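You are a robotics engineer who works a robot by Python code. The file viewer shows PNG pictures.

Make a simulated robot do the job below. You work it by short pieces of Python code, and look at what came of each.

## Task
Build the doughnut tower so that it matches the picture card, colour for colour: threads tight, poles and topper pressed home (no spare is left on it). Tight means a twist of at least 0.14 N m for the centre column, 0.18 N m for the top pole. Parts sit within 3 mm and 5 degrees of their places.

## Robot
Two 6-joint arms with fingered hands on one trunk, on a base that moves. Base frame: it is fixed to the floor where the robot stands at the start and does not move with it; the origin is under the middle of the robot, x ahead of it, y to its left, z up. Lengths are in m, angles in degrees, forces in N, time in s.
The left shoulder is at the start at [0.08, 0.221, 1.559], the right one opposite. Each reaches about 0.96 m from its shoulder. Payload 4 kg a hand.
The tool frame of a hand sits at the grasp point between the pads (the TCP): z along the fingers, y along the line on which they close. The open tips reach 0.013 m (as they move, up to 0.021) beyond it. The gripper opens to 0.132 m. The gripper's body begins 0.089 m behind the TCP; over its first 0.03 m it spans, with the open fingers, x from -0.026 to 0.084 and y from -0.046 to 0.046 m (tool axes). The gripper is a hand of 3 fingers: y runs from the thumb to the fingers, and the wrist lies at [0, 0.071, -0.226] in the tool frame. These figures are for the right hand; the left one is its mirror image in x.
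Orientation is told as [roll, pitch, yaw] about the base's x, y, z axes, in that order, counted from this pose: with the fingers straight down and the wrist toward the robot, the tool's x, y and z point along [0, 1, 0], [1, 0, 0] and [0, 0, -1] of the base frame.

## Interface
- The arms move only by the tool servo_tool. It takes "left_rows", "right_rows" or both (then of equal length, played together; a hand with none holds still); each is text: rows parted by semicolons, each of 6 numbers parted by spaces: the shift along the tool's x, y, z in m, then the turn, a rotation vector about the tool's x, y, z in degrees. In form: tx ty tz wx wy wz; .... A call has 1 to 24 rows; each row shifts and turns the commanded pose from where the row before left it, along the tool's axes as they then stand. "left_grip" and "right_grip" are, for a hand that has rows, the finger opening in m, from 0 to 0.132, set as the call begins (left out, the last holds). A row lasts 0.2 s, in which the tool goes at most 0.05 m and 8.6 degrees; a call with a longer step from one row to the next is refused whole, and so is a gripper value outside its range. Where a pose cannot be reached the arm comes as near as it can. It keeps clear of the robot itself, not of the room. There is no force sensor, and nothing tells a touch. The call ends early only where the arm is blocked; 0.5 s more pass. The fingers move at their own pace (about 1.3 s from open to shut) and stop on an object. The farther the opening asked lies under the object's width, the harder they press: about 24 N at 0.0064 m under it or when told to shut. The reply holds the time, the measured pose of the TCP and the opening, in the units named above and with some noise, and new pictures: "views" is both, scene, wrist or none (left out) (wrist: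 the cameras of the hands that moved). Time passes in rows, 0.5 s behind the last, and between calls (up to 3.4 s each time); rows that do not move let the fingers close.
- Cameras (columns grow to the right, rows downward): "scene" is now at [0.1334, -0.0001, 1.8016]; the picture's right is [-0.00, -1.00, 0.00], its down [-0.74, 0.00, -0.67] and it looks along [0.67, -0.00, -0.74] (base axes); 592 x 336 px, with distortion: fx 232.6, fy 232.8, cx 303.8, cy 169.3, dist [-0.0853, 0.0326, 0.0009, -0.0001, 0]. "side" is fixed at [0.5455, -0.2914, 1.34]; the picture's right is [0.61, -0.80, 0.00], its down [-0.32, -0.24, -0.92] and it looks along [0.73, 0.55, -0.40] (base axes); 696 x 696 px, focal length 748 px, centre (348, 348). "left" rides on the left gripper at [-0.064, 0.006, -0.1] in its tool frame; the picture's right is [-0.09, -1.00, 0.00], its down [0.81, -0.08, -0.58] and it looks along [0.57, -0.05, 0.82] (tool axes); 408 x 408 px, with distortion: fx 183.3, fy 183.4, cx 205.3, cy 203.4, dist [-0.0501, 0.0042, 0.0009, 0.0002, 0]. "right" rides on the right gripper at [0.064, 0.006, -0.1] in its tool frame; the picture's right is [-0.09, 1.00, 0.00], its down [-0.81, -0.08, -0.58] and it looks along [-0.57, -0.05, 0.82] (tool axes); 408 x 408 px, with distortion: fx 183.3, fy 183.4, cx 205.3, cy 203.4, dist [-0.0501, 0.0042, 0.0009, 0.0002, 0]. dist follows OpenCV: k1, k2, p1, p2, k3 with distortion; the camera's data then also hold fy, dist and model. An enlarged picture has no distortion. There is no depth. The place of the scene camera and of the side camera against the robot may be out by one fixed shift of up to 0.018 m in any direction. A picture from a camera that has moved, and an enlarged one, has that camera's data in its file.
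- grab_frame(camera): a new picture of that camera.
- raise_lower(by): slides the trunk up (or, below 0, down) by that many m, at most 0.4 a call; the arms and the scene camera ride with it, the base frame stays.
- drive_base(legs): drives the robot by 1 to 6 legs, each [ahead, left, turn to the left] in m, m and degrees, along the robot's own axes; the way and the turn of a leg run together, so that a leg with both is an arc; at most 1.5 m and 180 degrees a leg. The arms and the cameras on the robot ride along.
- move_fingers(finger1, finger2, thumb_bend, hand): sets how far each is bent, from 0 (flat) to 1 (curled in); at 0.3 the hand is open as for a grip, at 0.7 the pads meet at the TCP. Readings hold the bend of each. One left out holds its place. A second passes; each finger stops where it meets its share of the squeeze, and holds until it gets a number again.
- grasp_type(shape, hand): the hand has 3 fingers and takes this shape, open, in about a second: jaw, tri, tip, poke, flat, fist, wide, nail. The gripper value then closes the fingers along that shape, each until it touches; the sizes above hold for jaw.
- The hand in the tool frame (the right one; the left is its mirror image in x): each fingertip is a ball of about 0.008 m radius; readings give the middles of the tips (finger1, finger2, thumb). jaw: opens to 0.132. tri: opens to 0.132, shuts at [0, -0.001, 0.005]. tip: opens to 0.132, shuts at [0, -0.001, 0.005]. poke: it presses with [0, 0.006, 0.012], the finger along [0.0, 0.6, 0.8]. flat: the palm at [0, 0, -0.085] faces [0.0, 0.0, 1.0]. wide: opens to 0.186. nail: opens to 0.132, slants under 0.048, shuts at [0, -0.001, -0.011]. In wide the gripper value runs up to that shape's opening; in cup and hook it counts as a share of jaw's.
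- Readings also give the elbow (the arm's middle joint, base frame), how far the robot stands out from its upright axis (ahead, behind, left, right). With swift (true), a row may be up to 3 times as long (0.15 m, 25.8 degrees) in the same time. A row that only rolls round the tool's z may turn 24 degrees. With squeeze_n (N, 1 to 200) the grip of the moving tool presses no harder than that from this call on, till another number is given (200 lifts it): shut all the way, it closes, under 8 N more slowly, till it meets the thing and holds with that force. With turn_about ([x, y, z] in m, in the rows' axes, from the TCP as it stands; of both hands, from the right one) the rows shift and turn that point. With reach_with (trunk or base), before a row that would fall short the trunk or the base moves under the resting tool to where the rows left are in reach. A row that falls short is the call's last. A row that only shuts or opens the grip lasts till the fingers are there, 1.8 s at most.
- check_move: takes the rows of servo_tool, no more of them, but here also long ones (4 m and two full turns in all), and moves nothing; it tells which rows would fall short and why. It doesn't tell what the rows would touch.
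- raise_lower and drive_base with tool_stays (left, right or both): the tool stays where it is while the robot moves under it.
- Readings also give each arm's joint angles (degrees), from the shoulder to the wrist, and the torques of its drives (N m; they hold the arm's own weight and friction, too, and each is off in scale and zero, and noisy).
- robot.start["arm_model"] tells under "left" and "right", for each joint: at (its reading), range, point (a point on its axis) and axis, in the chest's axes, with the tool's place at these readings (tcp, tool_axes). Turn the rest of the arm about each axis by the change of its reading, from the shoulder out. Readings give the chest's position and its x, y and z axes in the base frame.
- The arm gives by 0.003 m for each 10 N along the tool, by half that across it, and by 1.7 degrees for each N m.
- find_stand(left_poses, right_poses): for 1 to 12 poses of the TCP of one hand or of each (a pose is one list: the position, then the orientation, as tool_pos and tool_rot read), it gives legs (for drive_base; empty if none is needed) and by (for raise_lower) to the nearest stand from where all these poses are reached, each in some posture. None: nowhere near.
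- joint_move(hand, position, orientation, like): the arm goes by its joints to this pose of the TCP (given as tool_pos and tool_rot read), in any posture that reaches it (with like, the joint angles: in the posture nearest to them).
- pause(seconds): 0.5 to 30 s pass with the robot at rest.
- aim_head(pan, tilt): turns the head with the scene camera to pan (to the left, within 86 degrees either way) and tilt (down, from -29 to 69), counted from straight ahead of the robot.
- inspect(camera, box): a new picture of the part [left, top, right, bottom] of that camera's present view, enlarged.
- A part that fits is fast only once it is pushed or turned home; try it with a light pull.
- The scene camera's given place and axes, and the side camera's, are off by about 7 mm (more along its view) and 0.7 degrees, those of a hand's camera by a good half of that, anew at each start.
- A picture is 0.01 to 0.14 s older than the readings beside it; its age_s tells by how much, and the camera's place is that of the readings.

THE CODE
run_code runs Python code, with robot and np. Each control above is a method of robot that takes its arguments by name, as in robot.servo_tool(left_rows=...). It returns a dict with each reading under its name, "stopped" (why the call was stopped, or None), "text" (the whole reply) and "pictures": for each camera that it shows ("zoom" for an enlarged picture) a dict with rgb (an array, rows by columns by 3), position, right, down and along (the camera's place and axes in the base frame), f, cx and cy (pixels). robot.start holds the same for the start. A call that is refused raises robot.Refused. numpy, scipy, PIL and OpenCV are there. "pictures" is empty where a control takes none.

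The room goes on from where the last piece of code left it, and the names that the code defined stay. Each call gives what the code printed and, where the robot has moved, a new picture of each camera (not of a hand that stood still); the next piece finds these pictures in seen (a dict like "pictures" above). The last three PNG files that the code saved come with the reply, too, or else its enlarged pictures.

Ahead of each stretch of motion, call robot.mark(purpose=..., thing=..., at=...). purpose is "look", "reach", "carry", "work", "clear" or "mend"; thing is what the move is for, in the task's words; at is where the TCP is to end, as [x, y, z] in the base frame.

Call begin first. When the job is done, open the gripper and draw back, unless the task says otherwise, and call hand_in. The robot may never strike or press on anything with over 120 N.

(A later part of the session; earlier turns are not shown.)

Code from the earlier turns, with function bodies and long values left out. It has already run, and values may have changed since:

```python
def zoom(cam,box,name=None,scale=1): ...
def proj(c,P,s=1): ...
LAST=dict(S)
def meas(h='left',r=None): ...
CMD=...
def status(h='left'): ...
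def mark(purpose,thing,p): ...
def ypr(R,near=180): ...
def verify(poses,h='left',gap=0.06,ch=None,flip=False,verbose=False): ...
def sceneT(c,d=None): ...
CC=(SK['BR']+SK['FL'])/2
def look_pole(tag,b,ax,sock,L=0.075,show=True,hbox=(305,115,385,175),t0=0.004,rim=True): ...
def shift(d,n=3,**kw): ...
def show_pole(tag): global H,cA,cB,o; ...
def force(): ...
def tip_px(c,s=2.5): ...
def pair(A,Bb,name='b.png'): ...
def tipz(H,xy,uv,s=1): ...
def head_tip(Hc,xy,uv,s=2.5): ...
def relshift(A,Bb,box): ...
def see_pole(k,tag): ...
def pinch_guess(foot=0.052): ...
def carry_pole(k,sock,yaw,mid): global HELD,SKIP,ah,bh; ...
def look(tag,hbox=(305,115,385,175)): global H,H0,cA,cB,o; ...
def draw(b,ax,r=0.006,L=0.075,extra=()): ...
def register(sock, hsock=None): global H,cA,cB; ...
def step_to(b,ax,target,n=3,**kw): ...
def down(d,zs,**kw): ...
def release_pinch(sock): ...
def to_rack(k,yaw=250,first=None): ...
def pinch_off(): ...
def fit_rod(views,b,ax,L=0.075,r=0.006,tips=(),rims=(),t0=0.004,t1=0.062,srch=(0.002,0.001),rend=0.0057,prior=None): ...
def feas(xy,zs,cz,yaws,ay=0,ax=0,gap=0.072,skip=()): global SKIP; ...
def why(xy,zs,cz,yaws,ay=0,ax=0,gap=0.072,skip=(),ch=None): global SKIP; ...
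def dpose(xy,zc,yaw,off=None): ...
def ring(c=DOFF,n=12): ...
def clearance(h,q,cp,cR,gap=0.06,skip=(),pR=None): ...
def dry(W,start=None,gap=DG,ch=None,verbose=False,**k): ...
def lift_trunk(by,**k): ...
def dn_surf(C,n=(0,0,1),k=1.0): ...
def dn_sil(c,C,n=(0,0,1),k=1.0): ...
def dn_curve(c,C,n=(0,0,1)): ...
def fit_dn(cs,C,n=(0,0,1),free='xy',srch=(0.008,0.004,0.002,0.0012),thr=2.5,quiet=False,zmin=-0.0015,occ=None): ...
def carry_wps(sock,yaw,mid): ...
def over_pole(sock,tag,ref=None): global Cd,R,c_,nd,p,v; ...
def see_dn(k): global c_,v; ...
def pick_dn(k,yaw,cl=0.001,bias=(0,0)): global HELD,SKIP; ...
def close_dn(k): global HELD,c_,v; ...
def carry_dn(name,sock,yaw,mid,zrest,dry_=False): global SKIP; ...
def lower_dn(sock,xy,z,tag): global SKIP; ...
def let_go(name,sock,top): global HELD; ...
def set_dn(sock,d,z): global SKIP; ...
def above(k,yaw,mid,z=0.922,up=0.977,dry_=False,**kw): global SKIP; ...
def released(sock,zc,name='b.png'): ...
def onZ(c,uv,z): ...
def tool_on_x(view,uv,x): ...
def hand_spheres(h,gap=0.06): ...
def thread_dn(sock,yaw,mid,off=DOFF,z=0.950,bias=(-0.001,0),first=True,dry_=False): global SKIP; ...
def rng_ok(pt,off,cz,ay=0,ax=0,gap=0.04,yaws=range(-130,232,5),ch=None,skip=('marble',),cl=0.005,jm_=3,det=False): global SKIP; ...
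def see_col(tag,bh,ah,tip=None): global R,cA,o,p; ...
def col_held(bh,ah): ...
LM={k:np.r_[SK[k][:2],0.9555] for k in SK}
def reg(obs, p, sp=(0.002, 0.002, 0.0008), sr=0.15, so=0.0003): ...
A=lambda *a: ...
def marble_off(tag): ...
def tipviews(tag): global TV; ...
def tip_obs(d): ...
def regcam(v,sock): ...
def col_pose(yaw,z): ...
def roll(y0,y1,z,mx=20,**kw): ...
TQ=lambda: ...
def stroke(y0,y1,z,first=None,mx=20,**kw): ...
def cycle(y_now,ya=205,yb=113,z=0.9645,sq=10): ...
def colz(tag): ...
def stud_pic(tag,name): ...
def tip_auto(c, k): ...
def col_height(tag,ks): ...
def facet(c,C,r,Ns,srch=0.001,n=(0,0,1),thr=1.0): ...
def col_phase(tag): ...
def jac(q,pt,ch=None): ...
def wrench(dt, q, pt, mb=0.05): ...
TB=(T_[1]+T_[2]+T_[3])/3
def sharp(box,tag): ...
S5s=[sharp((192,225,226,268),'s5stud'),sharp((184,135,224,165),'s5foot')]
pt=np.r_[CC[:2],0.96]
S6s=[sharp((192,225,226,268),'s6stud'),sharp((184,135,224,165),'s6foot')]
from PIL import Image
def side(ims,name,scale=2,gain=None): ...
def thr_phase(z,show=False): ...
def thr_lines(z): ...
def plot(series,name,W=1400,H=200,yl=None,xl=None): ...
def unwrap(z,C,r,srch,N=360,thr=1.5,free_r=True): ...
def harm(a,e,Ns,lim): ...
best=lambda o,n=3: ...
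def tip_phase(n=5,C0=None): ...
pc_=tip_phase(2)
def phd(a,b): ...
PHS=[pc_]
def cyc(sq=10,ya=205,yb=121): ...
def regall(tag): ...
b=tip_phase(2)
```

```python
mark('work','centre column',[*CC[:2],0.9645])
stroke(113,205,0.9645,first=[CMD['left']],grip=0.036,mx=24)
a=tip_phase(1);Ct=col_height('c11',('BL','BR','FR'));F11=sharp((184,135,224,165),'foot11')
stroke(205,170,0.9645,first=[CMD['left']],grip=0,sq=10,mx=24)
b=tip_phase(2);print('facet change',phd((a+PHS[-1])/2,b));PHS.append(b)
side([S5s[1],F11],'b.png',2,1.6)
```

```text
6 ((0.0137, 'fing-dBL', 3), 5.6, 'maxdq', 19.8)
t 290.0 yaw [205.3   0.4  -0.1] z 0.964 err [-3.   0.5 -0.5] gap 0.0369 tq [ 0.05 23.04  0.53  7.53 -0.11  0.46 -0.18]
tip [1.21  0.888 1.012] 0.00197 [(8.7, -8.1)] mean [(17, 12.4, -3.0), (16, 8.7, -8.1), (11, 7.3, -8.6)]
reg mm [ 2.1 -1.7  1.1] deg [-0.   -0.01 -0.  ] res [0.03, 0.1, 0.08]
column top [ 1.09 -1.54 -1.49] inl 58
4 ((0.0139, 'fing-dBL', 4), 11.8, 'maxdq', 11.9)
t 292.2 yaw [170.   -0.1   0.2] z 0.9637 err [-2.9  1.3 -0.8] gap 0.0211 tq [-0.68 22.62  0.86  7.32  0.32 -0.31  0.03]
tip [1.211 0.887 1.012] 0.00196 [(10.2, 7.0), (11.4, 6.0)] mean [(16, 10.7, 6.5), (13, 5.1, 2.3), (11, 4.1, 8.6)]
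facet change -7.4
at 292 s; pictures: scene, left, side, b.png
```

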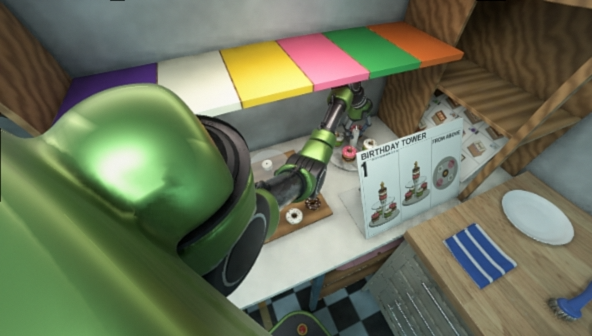

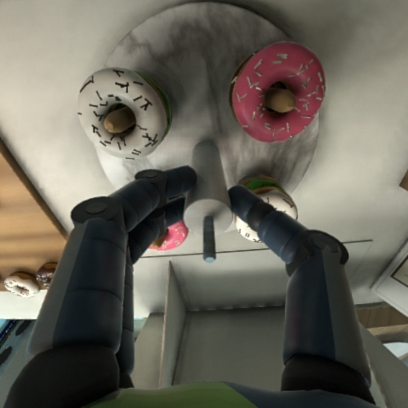

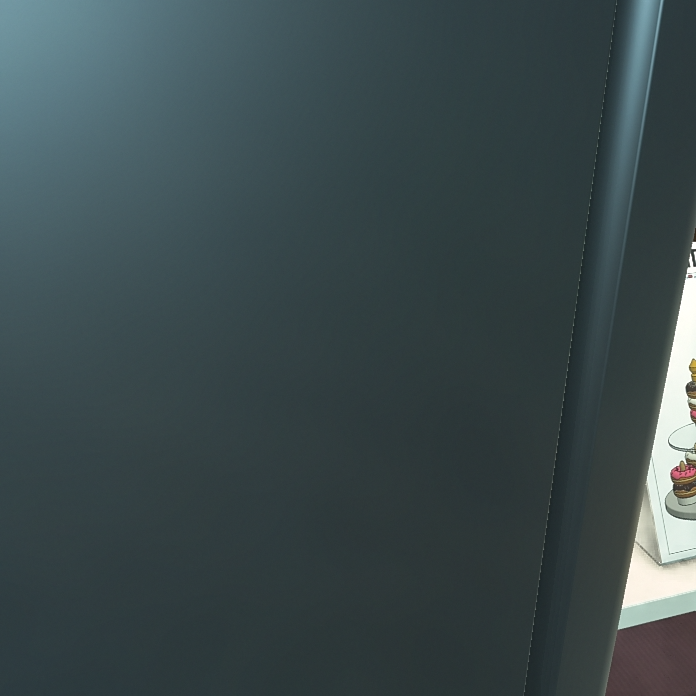

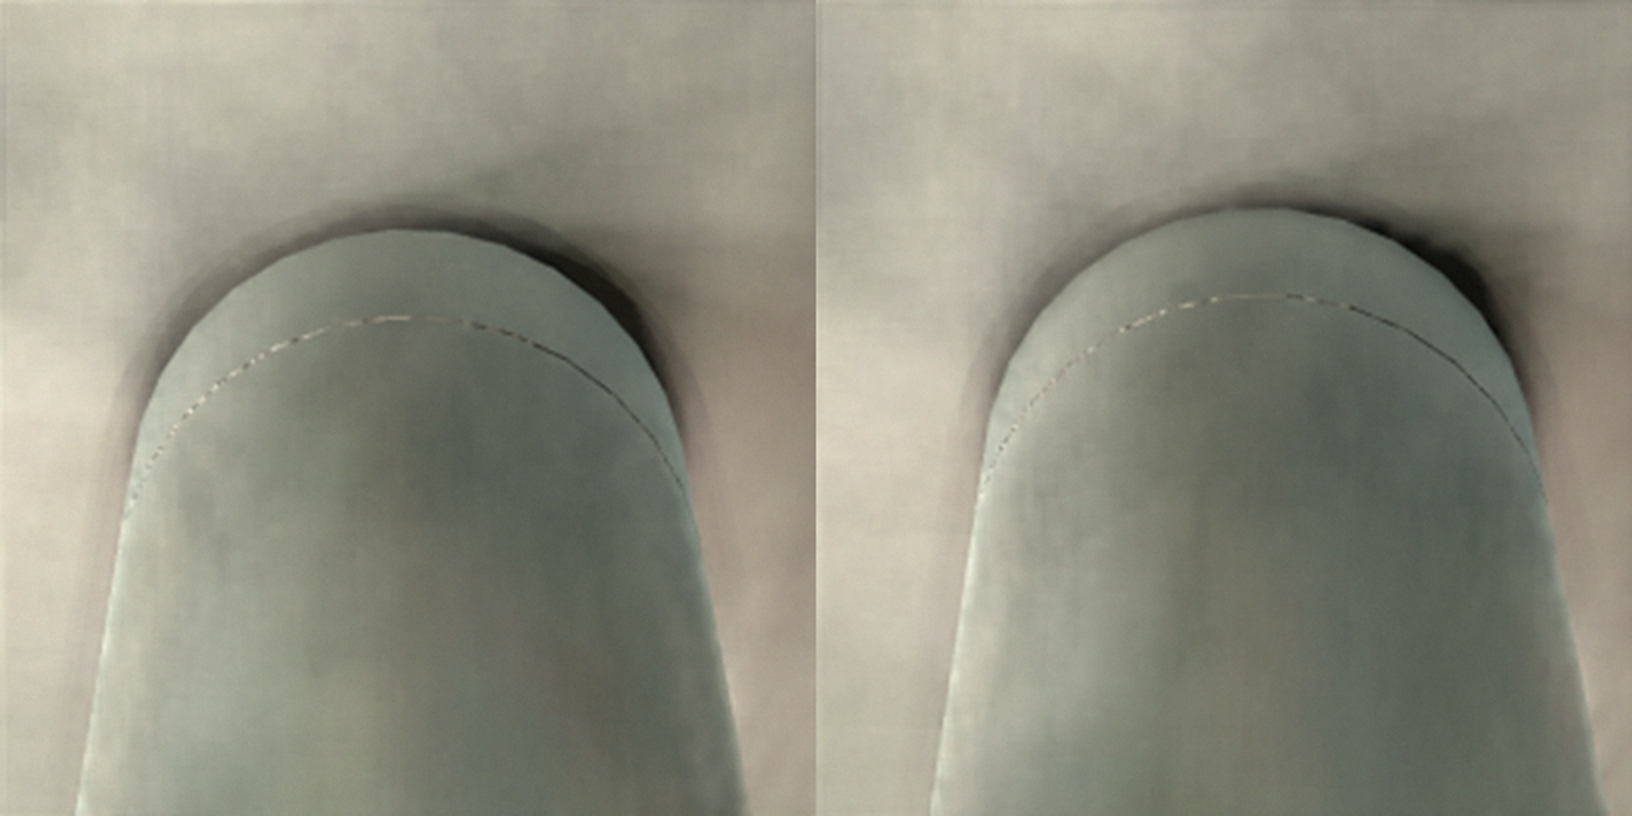

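```python
def marble_turn(tag):
    tipviews(tag);o=[]
    for k in TV:
        s,C=tip_auto(TV[k],k);o.append((k,round(float(s),1),((C-LM[k])*1000).round(1)[:2].tolist()))
    print(o);return o
def twist(dy,sq,first=False):
    y=ypr(CMD['left'][1],150)[0]
    kw=dict(first=[CMD['left']],grip=0,sq=sq) if first else {}
    stroke(y,y-dy,0.9645,mx=24,**kw)
    b=tip_phase(2);d=phd(PHS[-1],b);d=d-22.5 if d>2 else d;PHS.append(b);print('hand',-dy,'column',round(d,1))
    wrench(TQ()-TB,LAST['left_joint angles'],pt);return d
marble_turn('m0')
d=twist(19,16,True);marble_turn('m1')
```

```text
[('BL', 7.9, [-1.0, 1.6]), ('BR', 7.6, [-1.5, 1.2]), ('FL', 7.9, [-1.0, 1.9]), ('FR', 3.2, [-1.9, 1.3])]
3 ((0.0137, 'fing-dBL', 1), 23.6, 'maxdq', 8.8)
t 293.5 yaw [151.1  -0.3   0. ] z 0.9637 err [-0.4  0.8 -0.8] gap 0.022 tq [ 0.66 23.18  0.19  6.89  0.35 -0.78  0.15]
tip [1.212 0.886 1.012] 0.00198 [(12.2, 9.6), (8.3, -11.2)] mean [(16, 10.0, 10.3), (17, 5.2, -9.2), (21, 4.9, 6.3)]
hand -19 column -18.7
F [ 1.5 -2.3 -4.1] M [-0.03 -0.06  0.03] +- 0.052 chi 6.2
[('BL', 7.9, [0.9, 0.4]), ('BR', 7.6, [1.1, -0.1]), ('FL', 7.9, [0.5, 0.2]), ('FR', 8.0, [0.0, 1.0])]
at 293 s; pictures: scene, left, side, b.png
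```

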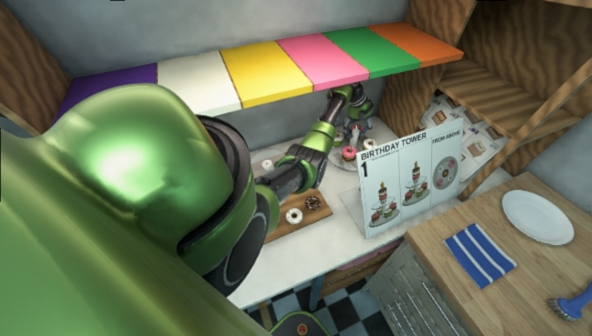

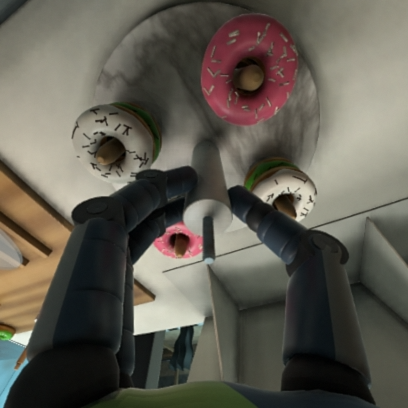

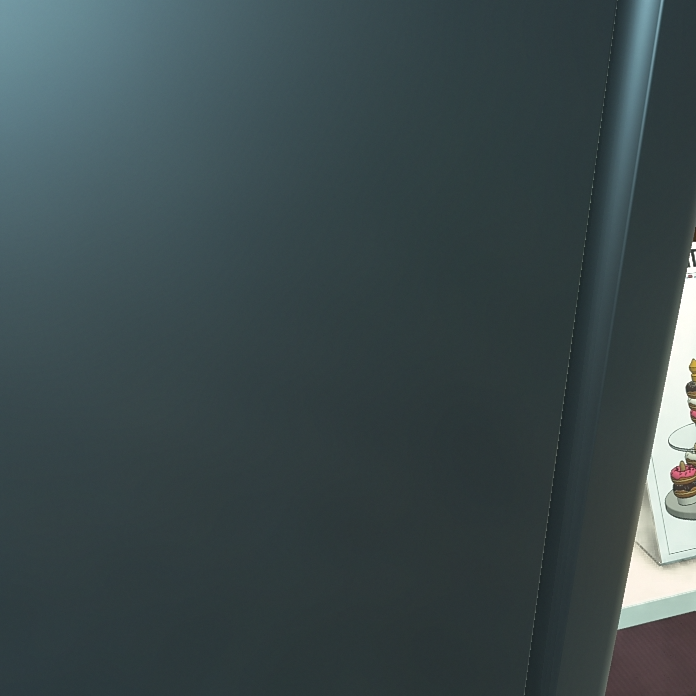

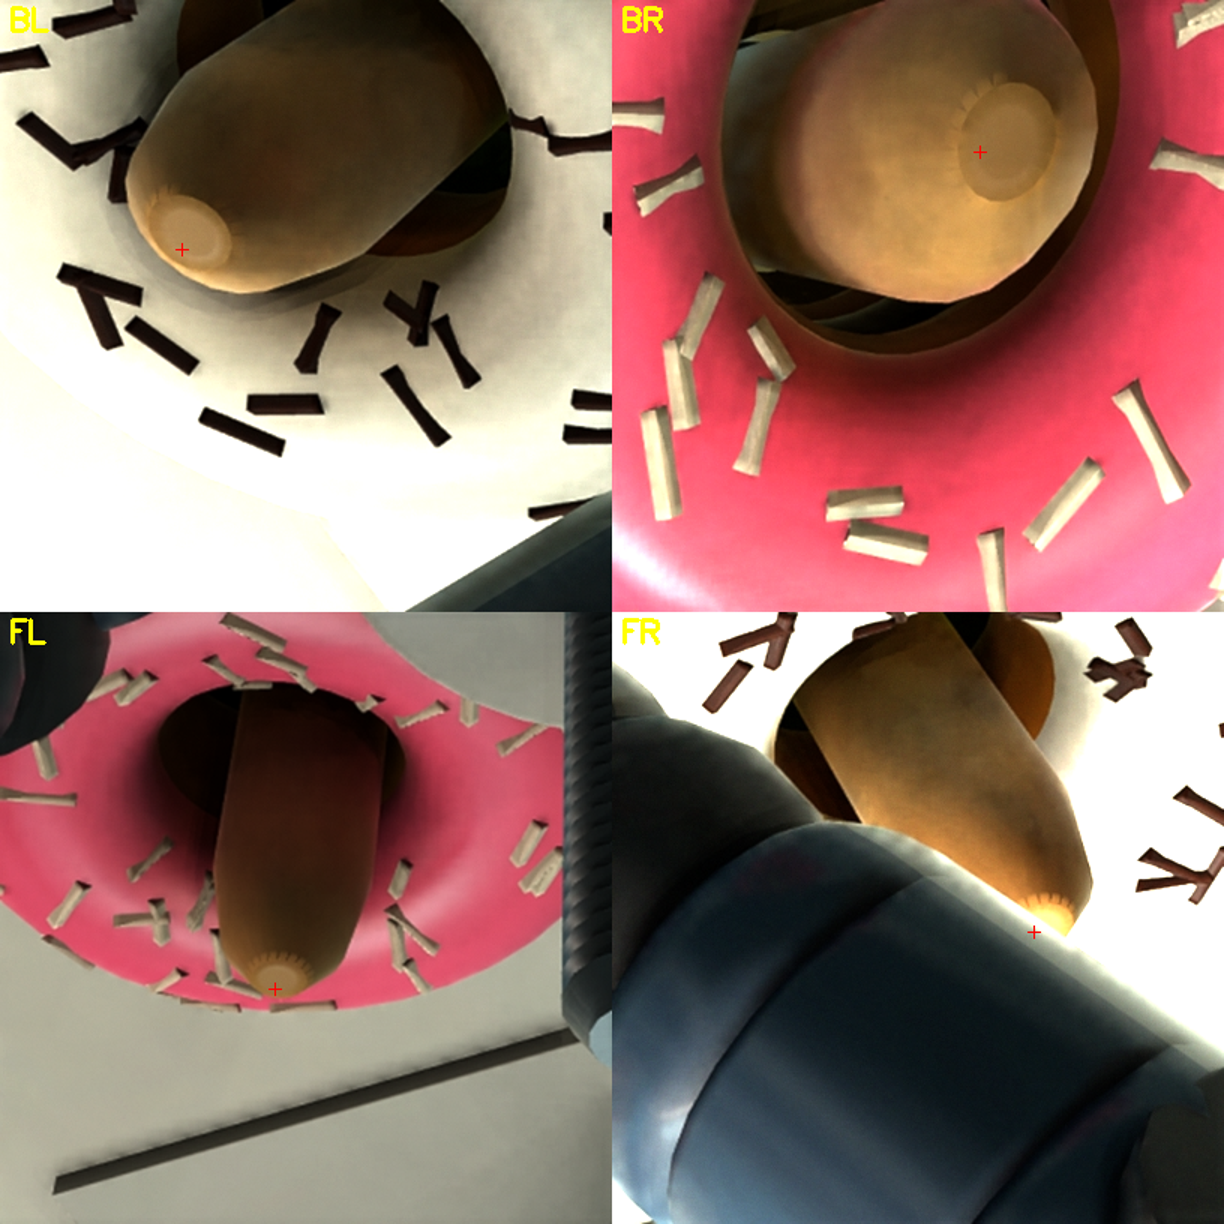

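```python
def marble_turn(tag):
    tipviews(tag);P_=[];Q_=[]
    for k in TV:
        s,C=tip_auto(TV[k],k)
        if s>6: P_.append(LM[k][:2]);Q_.append(C[:2])
    P_=np.array(P_);Q_=np.array(Q_);D=Q_-P_;m=np.median(D,0);ok=np.linalg.norm(D-m,axis=1)<0.0015
    if ok.sum()<2: print('marble: tips not matched',(D*1000).round(1).tolist());return 99
    a=P_[ok]-P_[ok].mean(0);b=Q_[ok]-Q_[ok].mean(0);ang=np.degrees(np.arctan2((a[:,0]*b[:,1]-a[:,1]*b[:,0]).sum(),(a*b).sum()))
    print('marble turn',round(ang,2),'n',ok.sum(),'shift',(m*1000).round(1));return ang
for i in range(2):
    d=twist(19,16);m=marble_turn('m')
    if d>-12 or abs(m)>1.5: break
```

```text
3 ((0.0148, 'fing-dBL', 1), 15.5, 'maxdq', 8.9)
t 294.4 yaw [132.3  -0.1   0.1] z 0.9636 err [ 0.3  0.9 -0.9] gap 0.0219 tq [ 0.98 23.12  0.66  6.38  0.22 -1.4   0.41]
tip [1.213 0.885 1.012] 0.00197 [(11.8, -8.5), (13.0, -8.4)] mean [(16, 12.4, -8.5), (11, 3.1, 14.8), (15, 3.0, 11.3)]
hand -19 column -18.8
F [-1.4 -3.9 -3.1] M [-0.04 -0.05  0.09] +- 0.053 chi 4.7
marble turn -0.52 n 3 shift [ 1.1 -0.2]
3 ((0.0138, 'fing-dBL', 3), 9.2, 'maxdq', 9.6)
t 295.5 yaw [113.    0.    0.3] z 0.963 err [ 0.8  0.7 -1.5] gap 0.0213 tq [ 0.86 25.38  0.66  6.59 -0.11 -1.6   0.43]
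tip [1.214 0.885 1.012] 0.00194 [(11.9, -6.1), (14.1, -6.0)] mean [(16, 13.0, -6.1), (11, 5.5, 10.9), (18, 4.4, -2.2)]
hand -19 column -20.1
F [-2.7 -3.6 -0.6] M [0.   0.   0.08] +- 0.054 chi 0.5
marble turn -0.48 n 3 shift [ 1.2 -0.1]
at 295 s; pictures: scene, left, side, b.png
```

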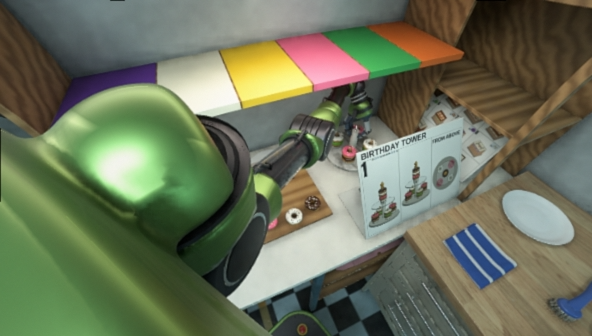

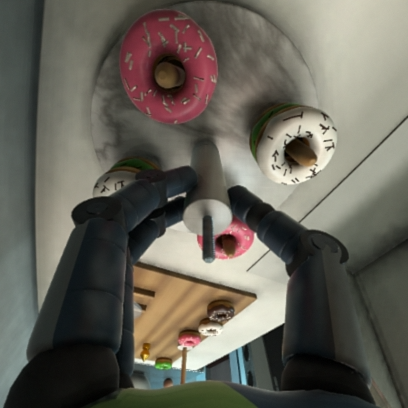

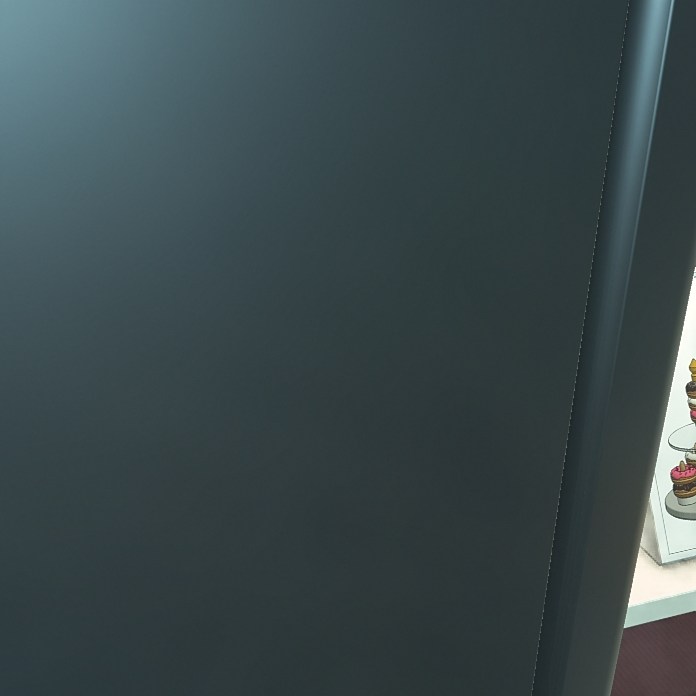

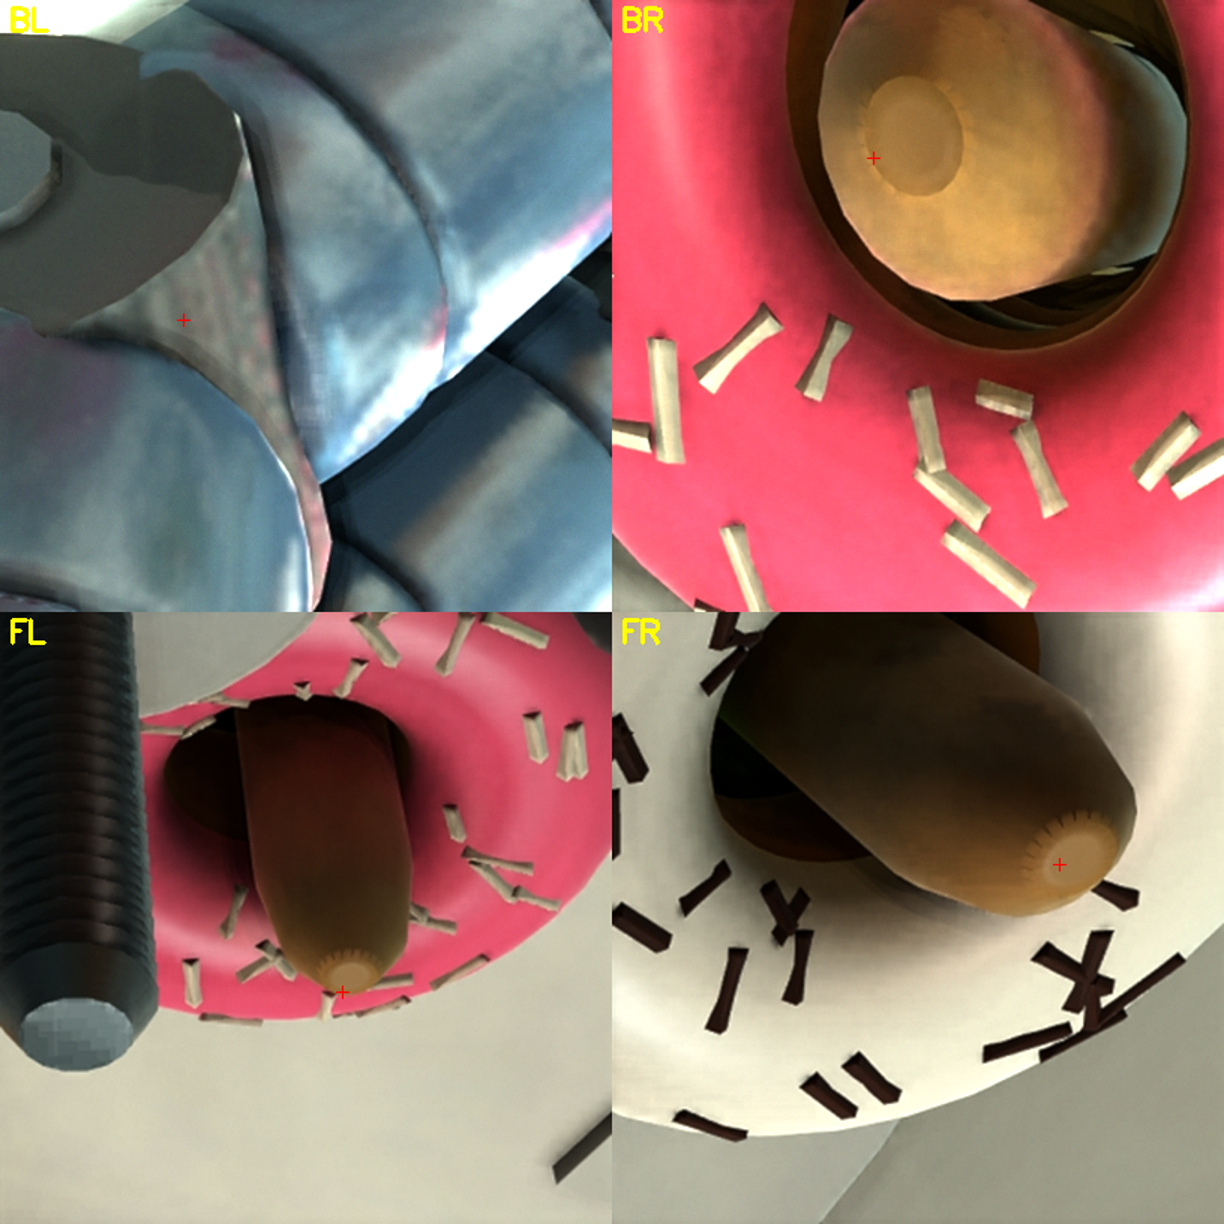

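```python
z=zoom('scene',(330,118,378,166));c=sceneT(z) if 'sceneT' in globals() else None
uv=proj(c,np.array([[*CC[:2],0.880],[*CC[:2],0.9835]]));print(uv)
Image.fromarray(z['rgb']).resize((z['rgb'].shape[1]*3,z['rgb'].shape[0]*3),Image.BICUBIC).save('a.png')
F12=sharp((184,135,224,165),'foot12');side([S6s[1],F12],'b.png',2,1.5)
```

```text
[[272.589 217.647]
 [301.721  89.977]]
at 295 s; pictures: a.png, b.png
```

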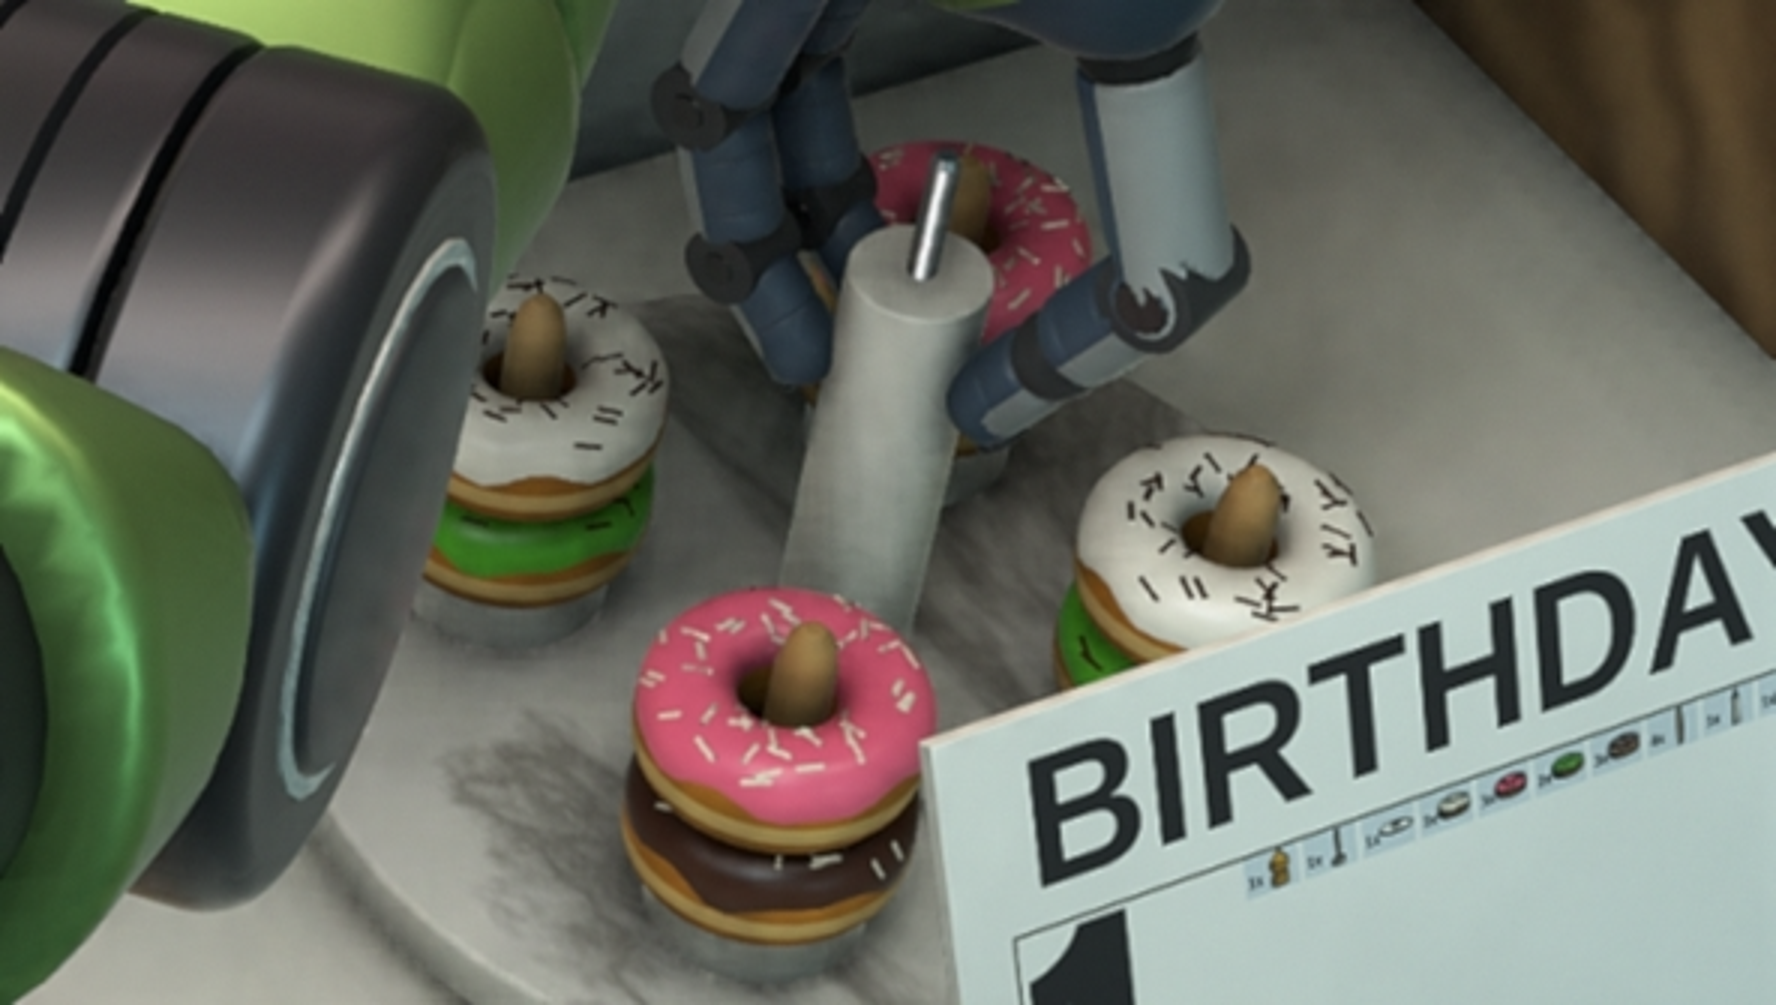

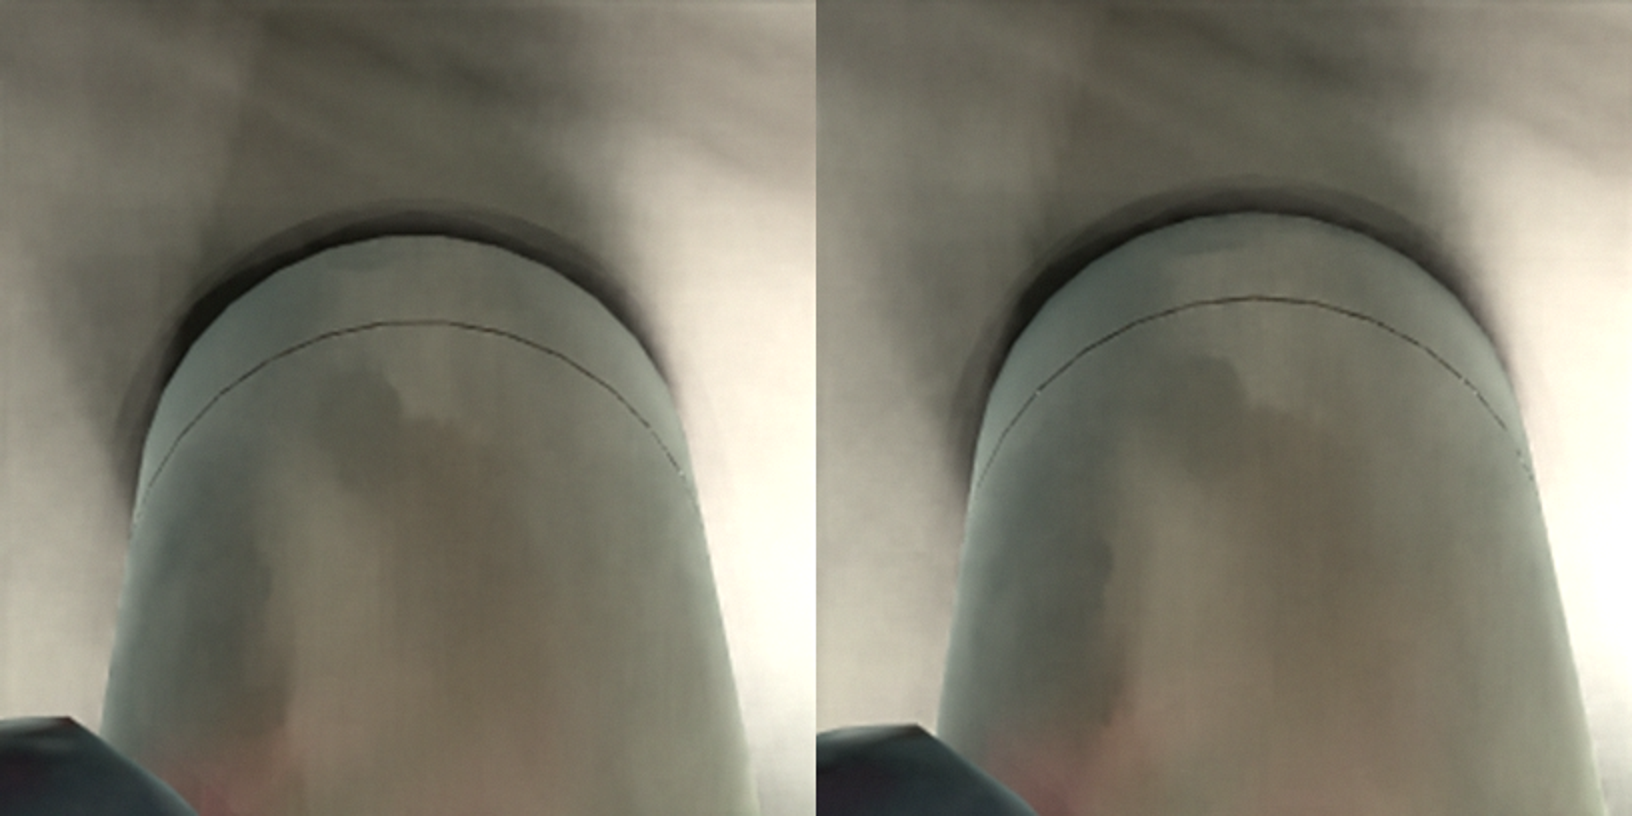

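```python
def twist(dy,sq,first=False):
    y=ypr(CMD['left'][1],150)[0]
    kw=dict(first=[CMD['left']],grip=0,sq=sq) if first else {}
    stroke(y,y-dy,ZS,mx=24,**kw)
    b=tip_phase(2);d=phd(PHS[-1],b)
    while d>-dy+22.5-2.5: d-=22.5
    PHS.append(b);print('hand',-dy,'column',round(d,1),'(or %.1f)'%(d+22.5))
    wrench(TQ()-TB,LAST['left_joint angles'],pt);return d
def full(sq,steps=(30,31,31),h=None):
    y=ypr(CMD['left'][1],150)[0]
    stroke(y,205,ZS,first=[CMD['left']],grip=0.036,mx=24)
    if h: col_height(h,('BL','BR','FR'))
    for i,dy in enumerate(steps):
        d=twist(dy,sq,i==0);m=marble_turn('m')
        if abs(d+dy)>4 or 1.5<abs(m): print('STOP');return False
    return True
ZS=0.9635
mark('work','centre column',[*CC[:2],ZS])
ok=full(14,h='c12')
```

```text
6 ((0.0129, 'fing-dBL', 3), 5.6, 'maxdq', 19.8)
t 298.2 yaw [205.1   0.3  -0.1] z 0.9637 err [-2.3 -0.2  0.2] gap 0.0372 tq [-0.53 23.48  0.81  7.95 -0.09  0.34 -0.14]
reg mm [ 1.5  0.2 -0.1] deg [ 0.03 -0.01 -0.08] res [0.14, 0.2, 0.24]
column top [ 1.06 -1.87 -2.09] inl 67
4 ((0.0134, 'fing-dFL', 1), 10.9, 'maxdq', 10.3)
t 300.4 yaw [174.7  -0.3  -0.1] z 0.9636 err [-2.   0.2  0.1] gap 0.0209 tq [ 0.5  23.52  0.7   8.1   0.31 -0.28 -0.09]
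tip [1.211 0.884 1.012] 0.00199 [(11.5, -9.9), (10.3, -10.9)] mean [(16, 10.8, -10.3), (11, 6.1, 10.3), (13, 6.1, 7.4)]
hand -30 column -26.8 (or -4.3)
F [ 3.3 -0.4 -3.7] M [ 0.   -0.06 -0.13] +- 0.053 chi 9.0
marble turn -0.1 n 3 shift [-1.3 -0.8]
4 ((0.0129, 'fing-dBL', 2), 20.6, 'maxdq', 9.7)
t 301.9 yaw [144.   -0.1   0.2] z 0.9628 err [-2.   0.  -0.7] gap 0.0208 tq [ 1.69 23.37  0.79  7.82  0.2  -1.27  0.39]
tip [1.21  0.885 1.012] 0.00194 [(12.4, 4.3), (11.1, 4.6)] mean [(16, 11.7, 4.5), (18, 4.7, 4.0), (20, 3.5, 2.3)]
hand -31 column -30.2 (or -7.7)
F [-1.6 -3.1 -1.4] M [-0.03 -0.07  0.12] +- 0.052 chi 8.1
marble turn -0.14 n 4 shift [-1.6 -0.9]
4 ((0.013, 'fing-dBL', 4), 8.6, 'maxdq', 10.3)
t 303.1 yaw [113.   -0.2   0.1] z 0.9636 err [-0.2 -0.   0.1] gap 0.0208 tq [ 2.01 25.95  0.81  6.69 -0.43 -1.61  0.42]
tip [1.21  0.884 1.012] 0.00198 [(12.6, -4.5), (15.4, -3.9)] mean [(16, 14.0, -4.2), (12, 5.3, -7.6), (15, 3.4, -10.7)]
hand -31 column -31.2 (or -8.7)
F [-3.7 -2.2 -0.1] M [-0.   -0.    0.03] +- 0.054 chi 0.2
marble turn -0.43 n 3 shift [-1.2 -1.5]
at 303 s; pictures: scene, side, b.png
```

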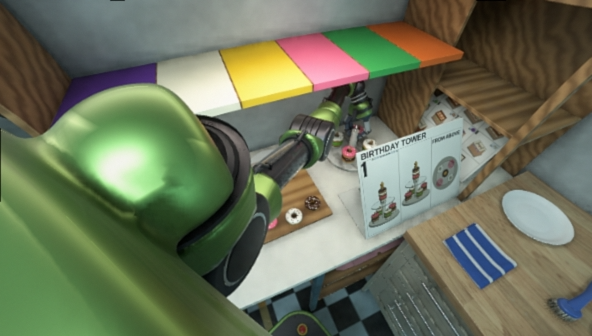

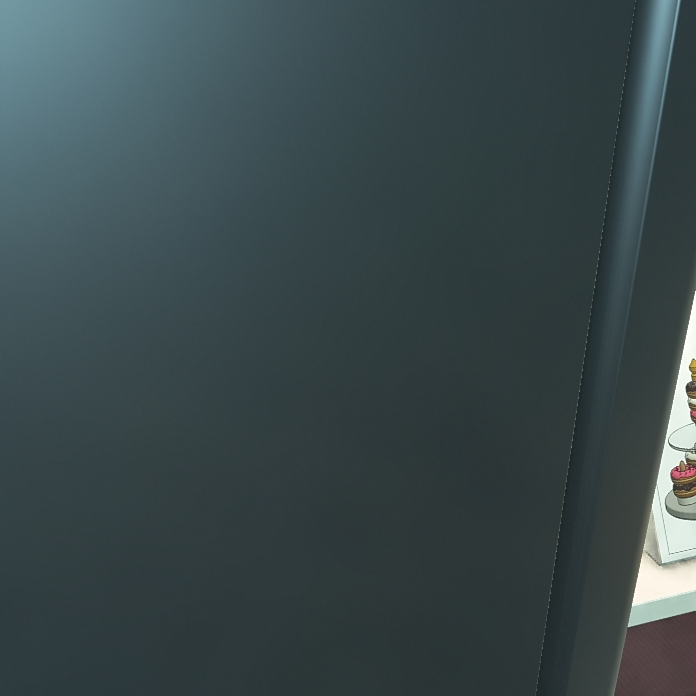

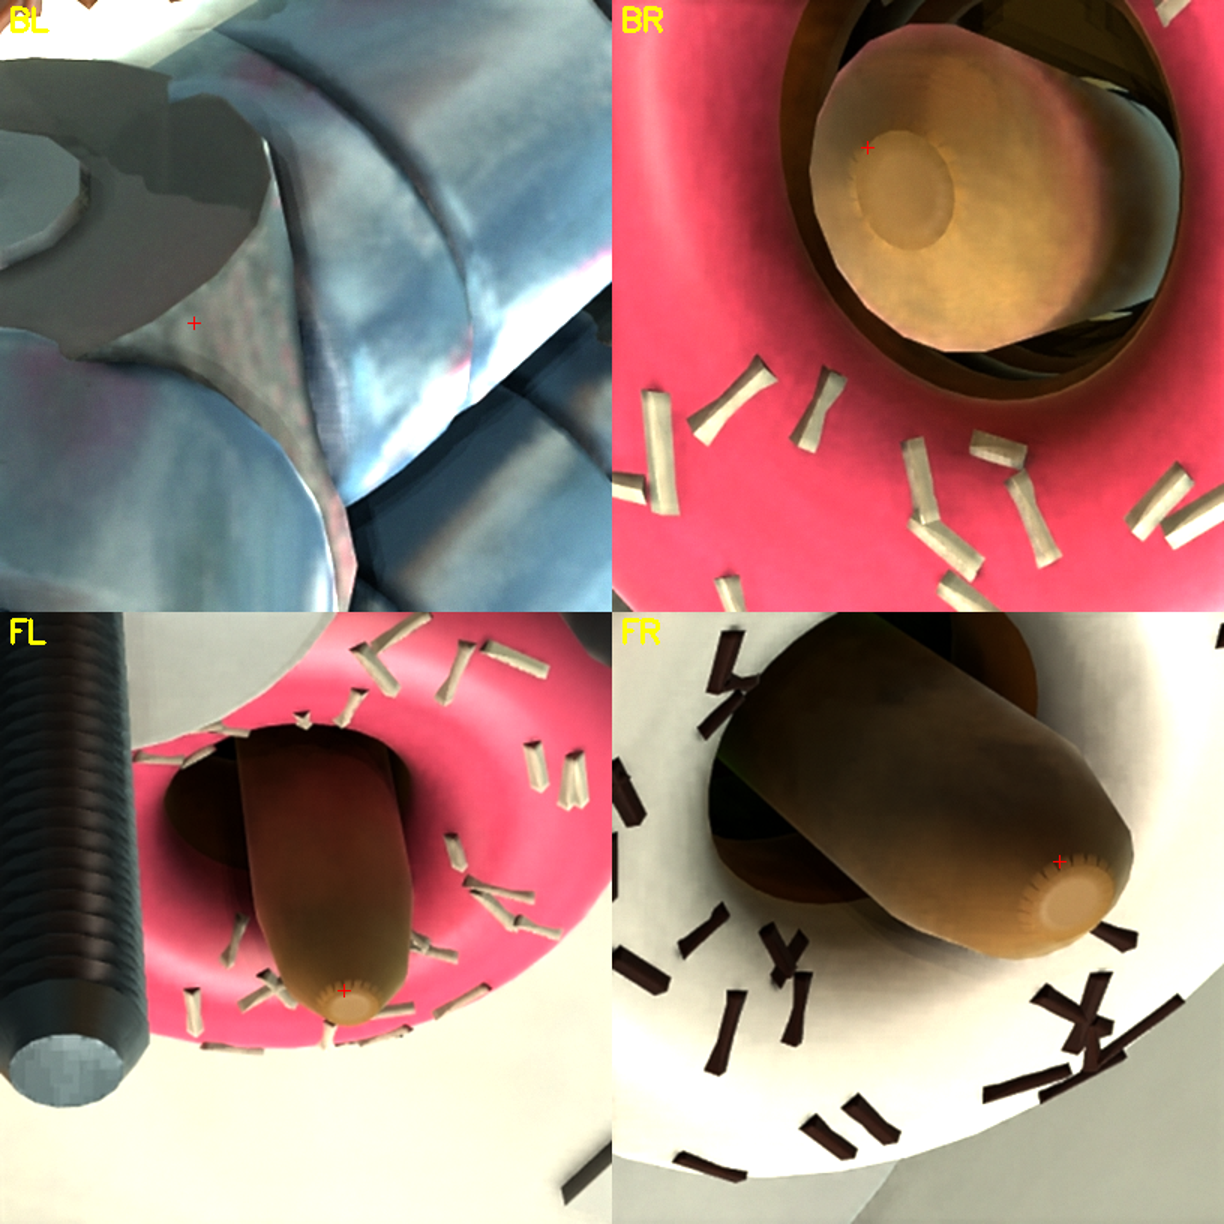

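```python
import io,contextlib
def quietly(f,*a,keep=('hand','STOP','column top','F ','marble'),**k):
    b=io.StringIO()
    try:
        with contextlib.redirect_stdout(b): r=f(*a,**k)
    finally:
        print('\n'.join(l for l in b.getvalue().split('\n') if l.startswith(keep)))
    return r
ZS=0.963
for i in range(2):
    ok=quietly(full,14,h='c13')
    if not ok: break
status()
```

```text
column top [ 2.3  -3.64 -4.17] inl 49
hand -30 column -25.3 (or -2.8)
F [ 2.3 -0.5 -3.3] M [-0.01 -0.06 -0.1 ] +- 0.053 chi 8.0
marble turn -0.12 n 3 shift [-1.7 -0.4]
STOP
t 308.1 left p [1.21  0.887 0.963] err mm [-1.7  0.7  0.1] rot [-0.01 -0.1  -0.15] gap 0.0201 q [23.5, 43.5, 0.0, 67.9, 28.8, -82.7, 136.0] chest z 1.347 stopped None
at 308 s; pictures: scene, left, side, b.png
```

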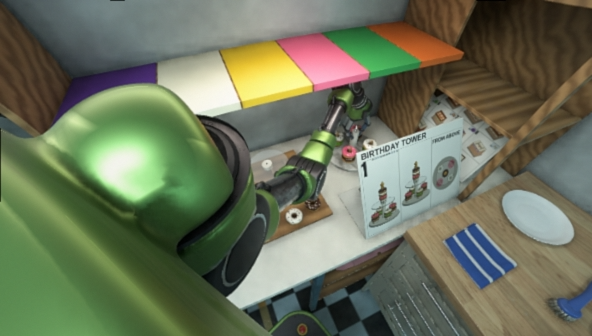

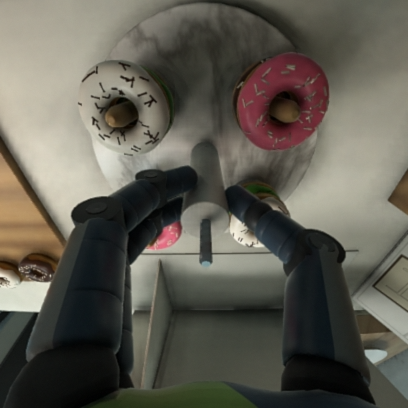

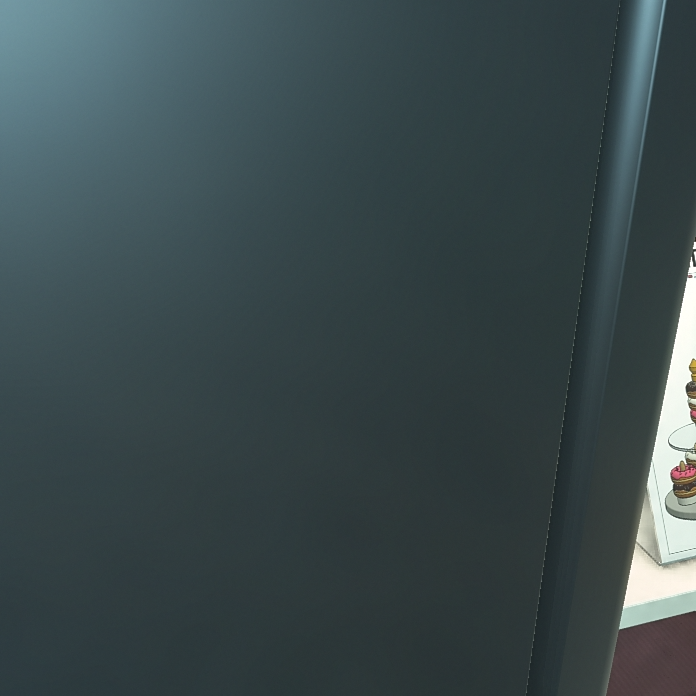

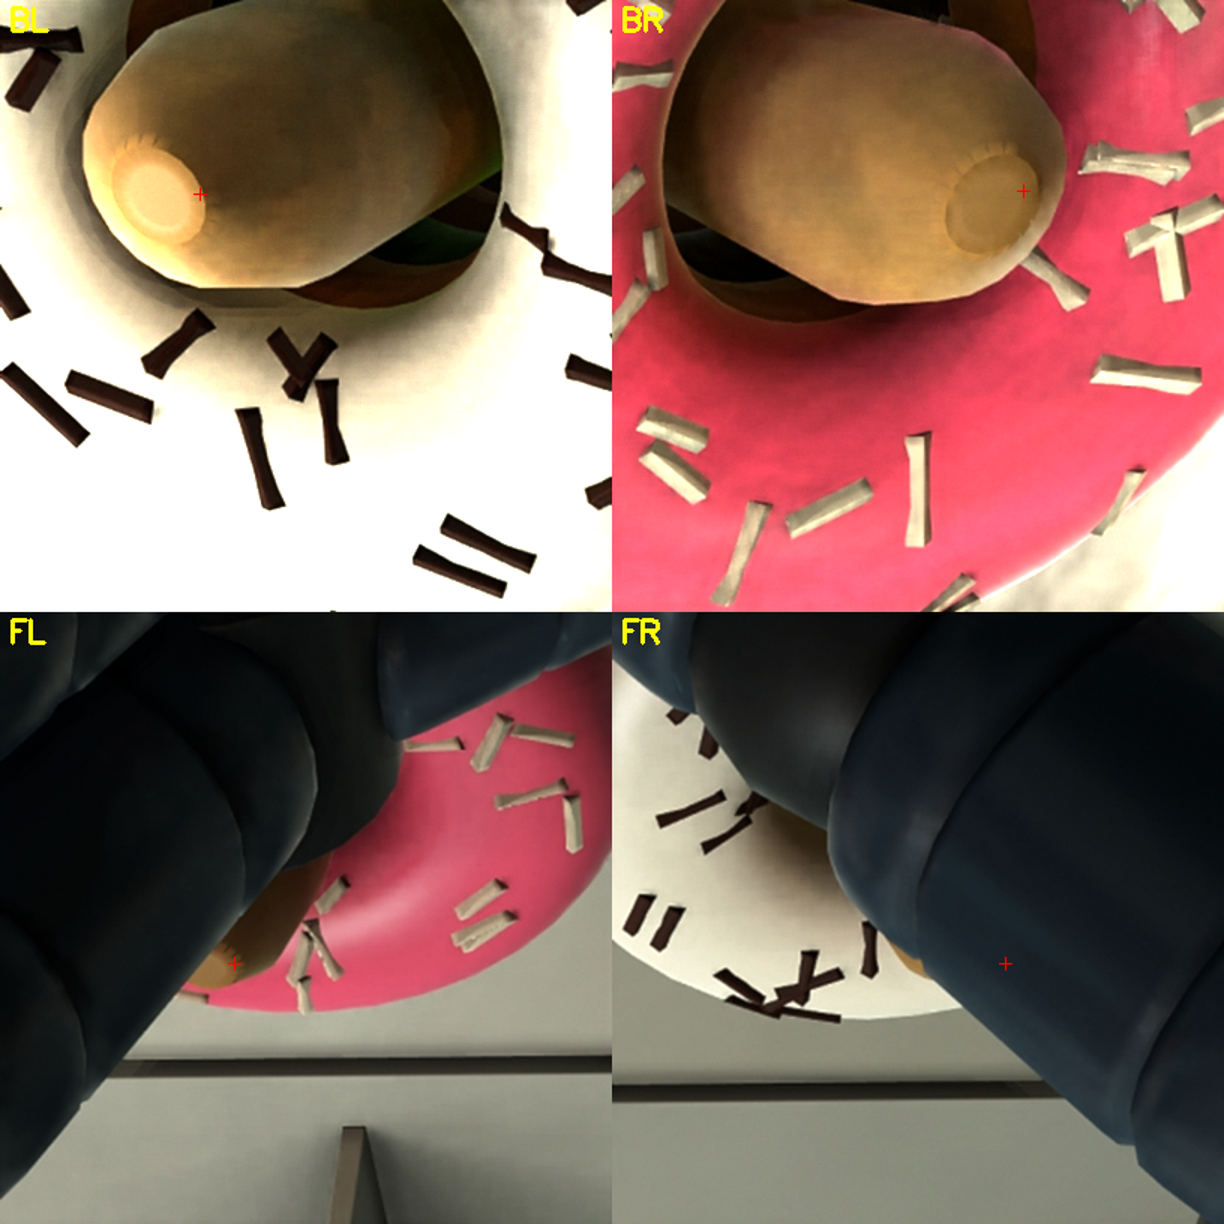

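```python
def step(dy,sq=14,first=False):
    d=quietly(twist,dy,sq,first);m=quietly(marble_turn,'m');return abs(d+dy)<4 and abs(m)<1.5
if step(31): step(31)
status()
```

```text
hand -31 column -31.4 (or -8.9)
F [-2.4 -3.2 -3.3] M [-0.03 -0.05  0.04] +- 0.052 chi 4.6
marble turn -0.36 n 4 shift [-1.9 -0.9]
hand -31 column -31.3 (or -8.8)
F [-3.  -0.6 -1.1] M [ 0.   -0.    0.06] +- 0.054 chi 1.6
marble turn -1.04 n 2 shift [-2.6 -1.7]
t 310.7 left p [1.211 0.885 0.963] err mm [-0.5 -0.3  0. ] rot [-0.16 -0.39 -0.35] gap 0.0201 q [24.6, 60.2, 0.0, 35.6, 39.4, -107.5, 77.1] chest z 1.347 stopped None
at 311 s; pictures: scene, left, side, b.png
```

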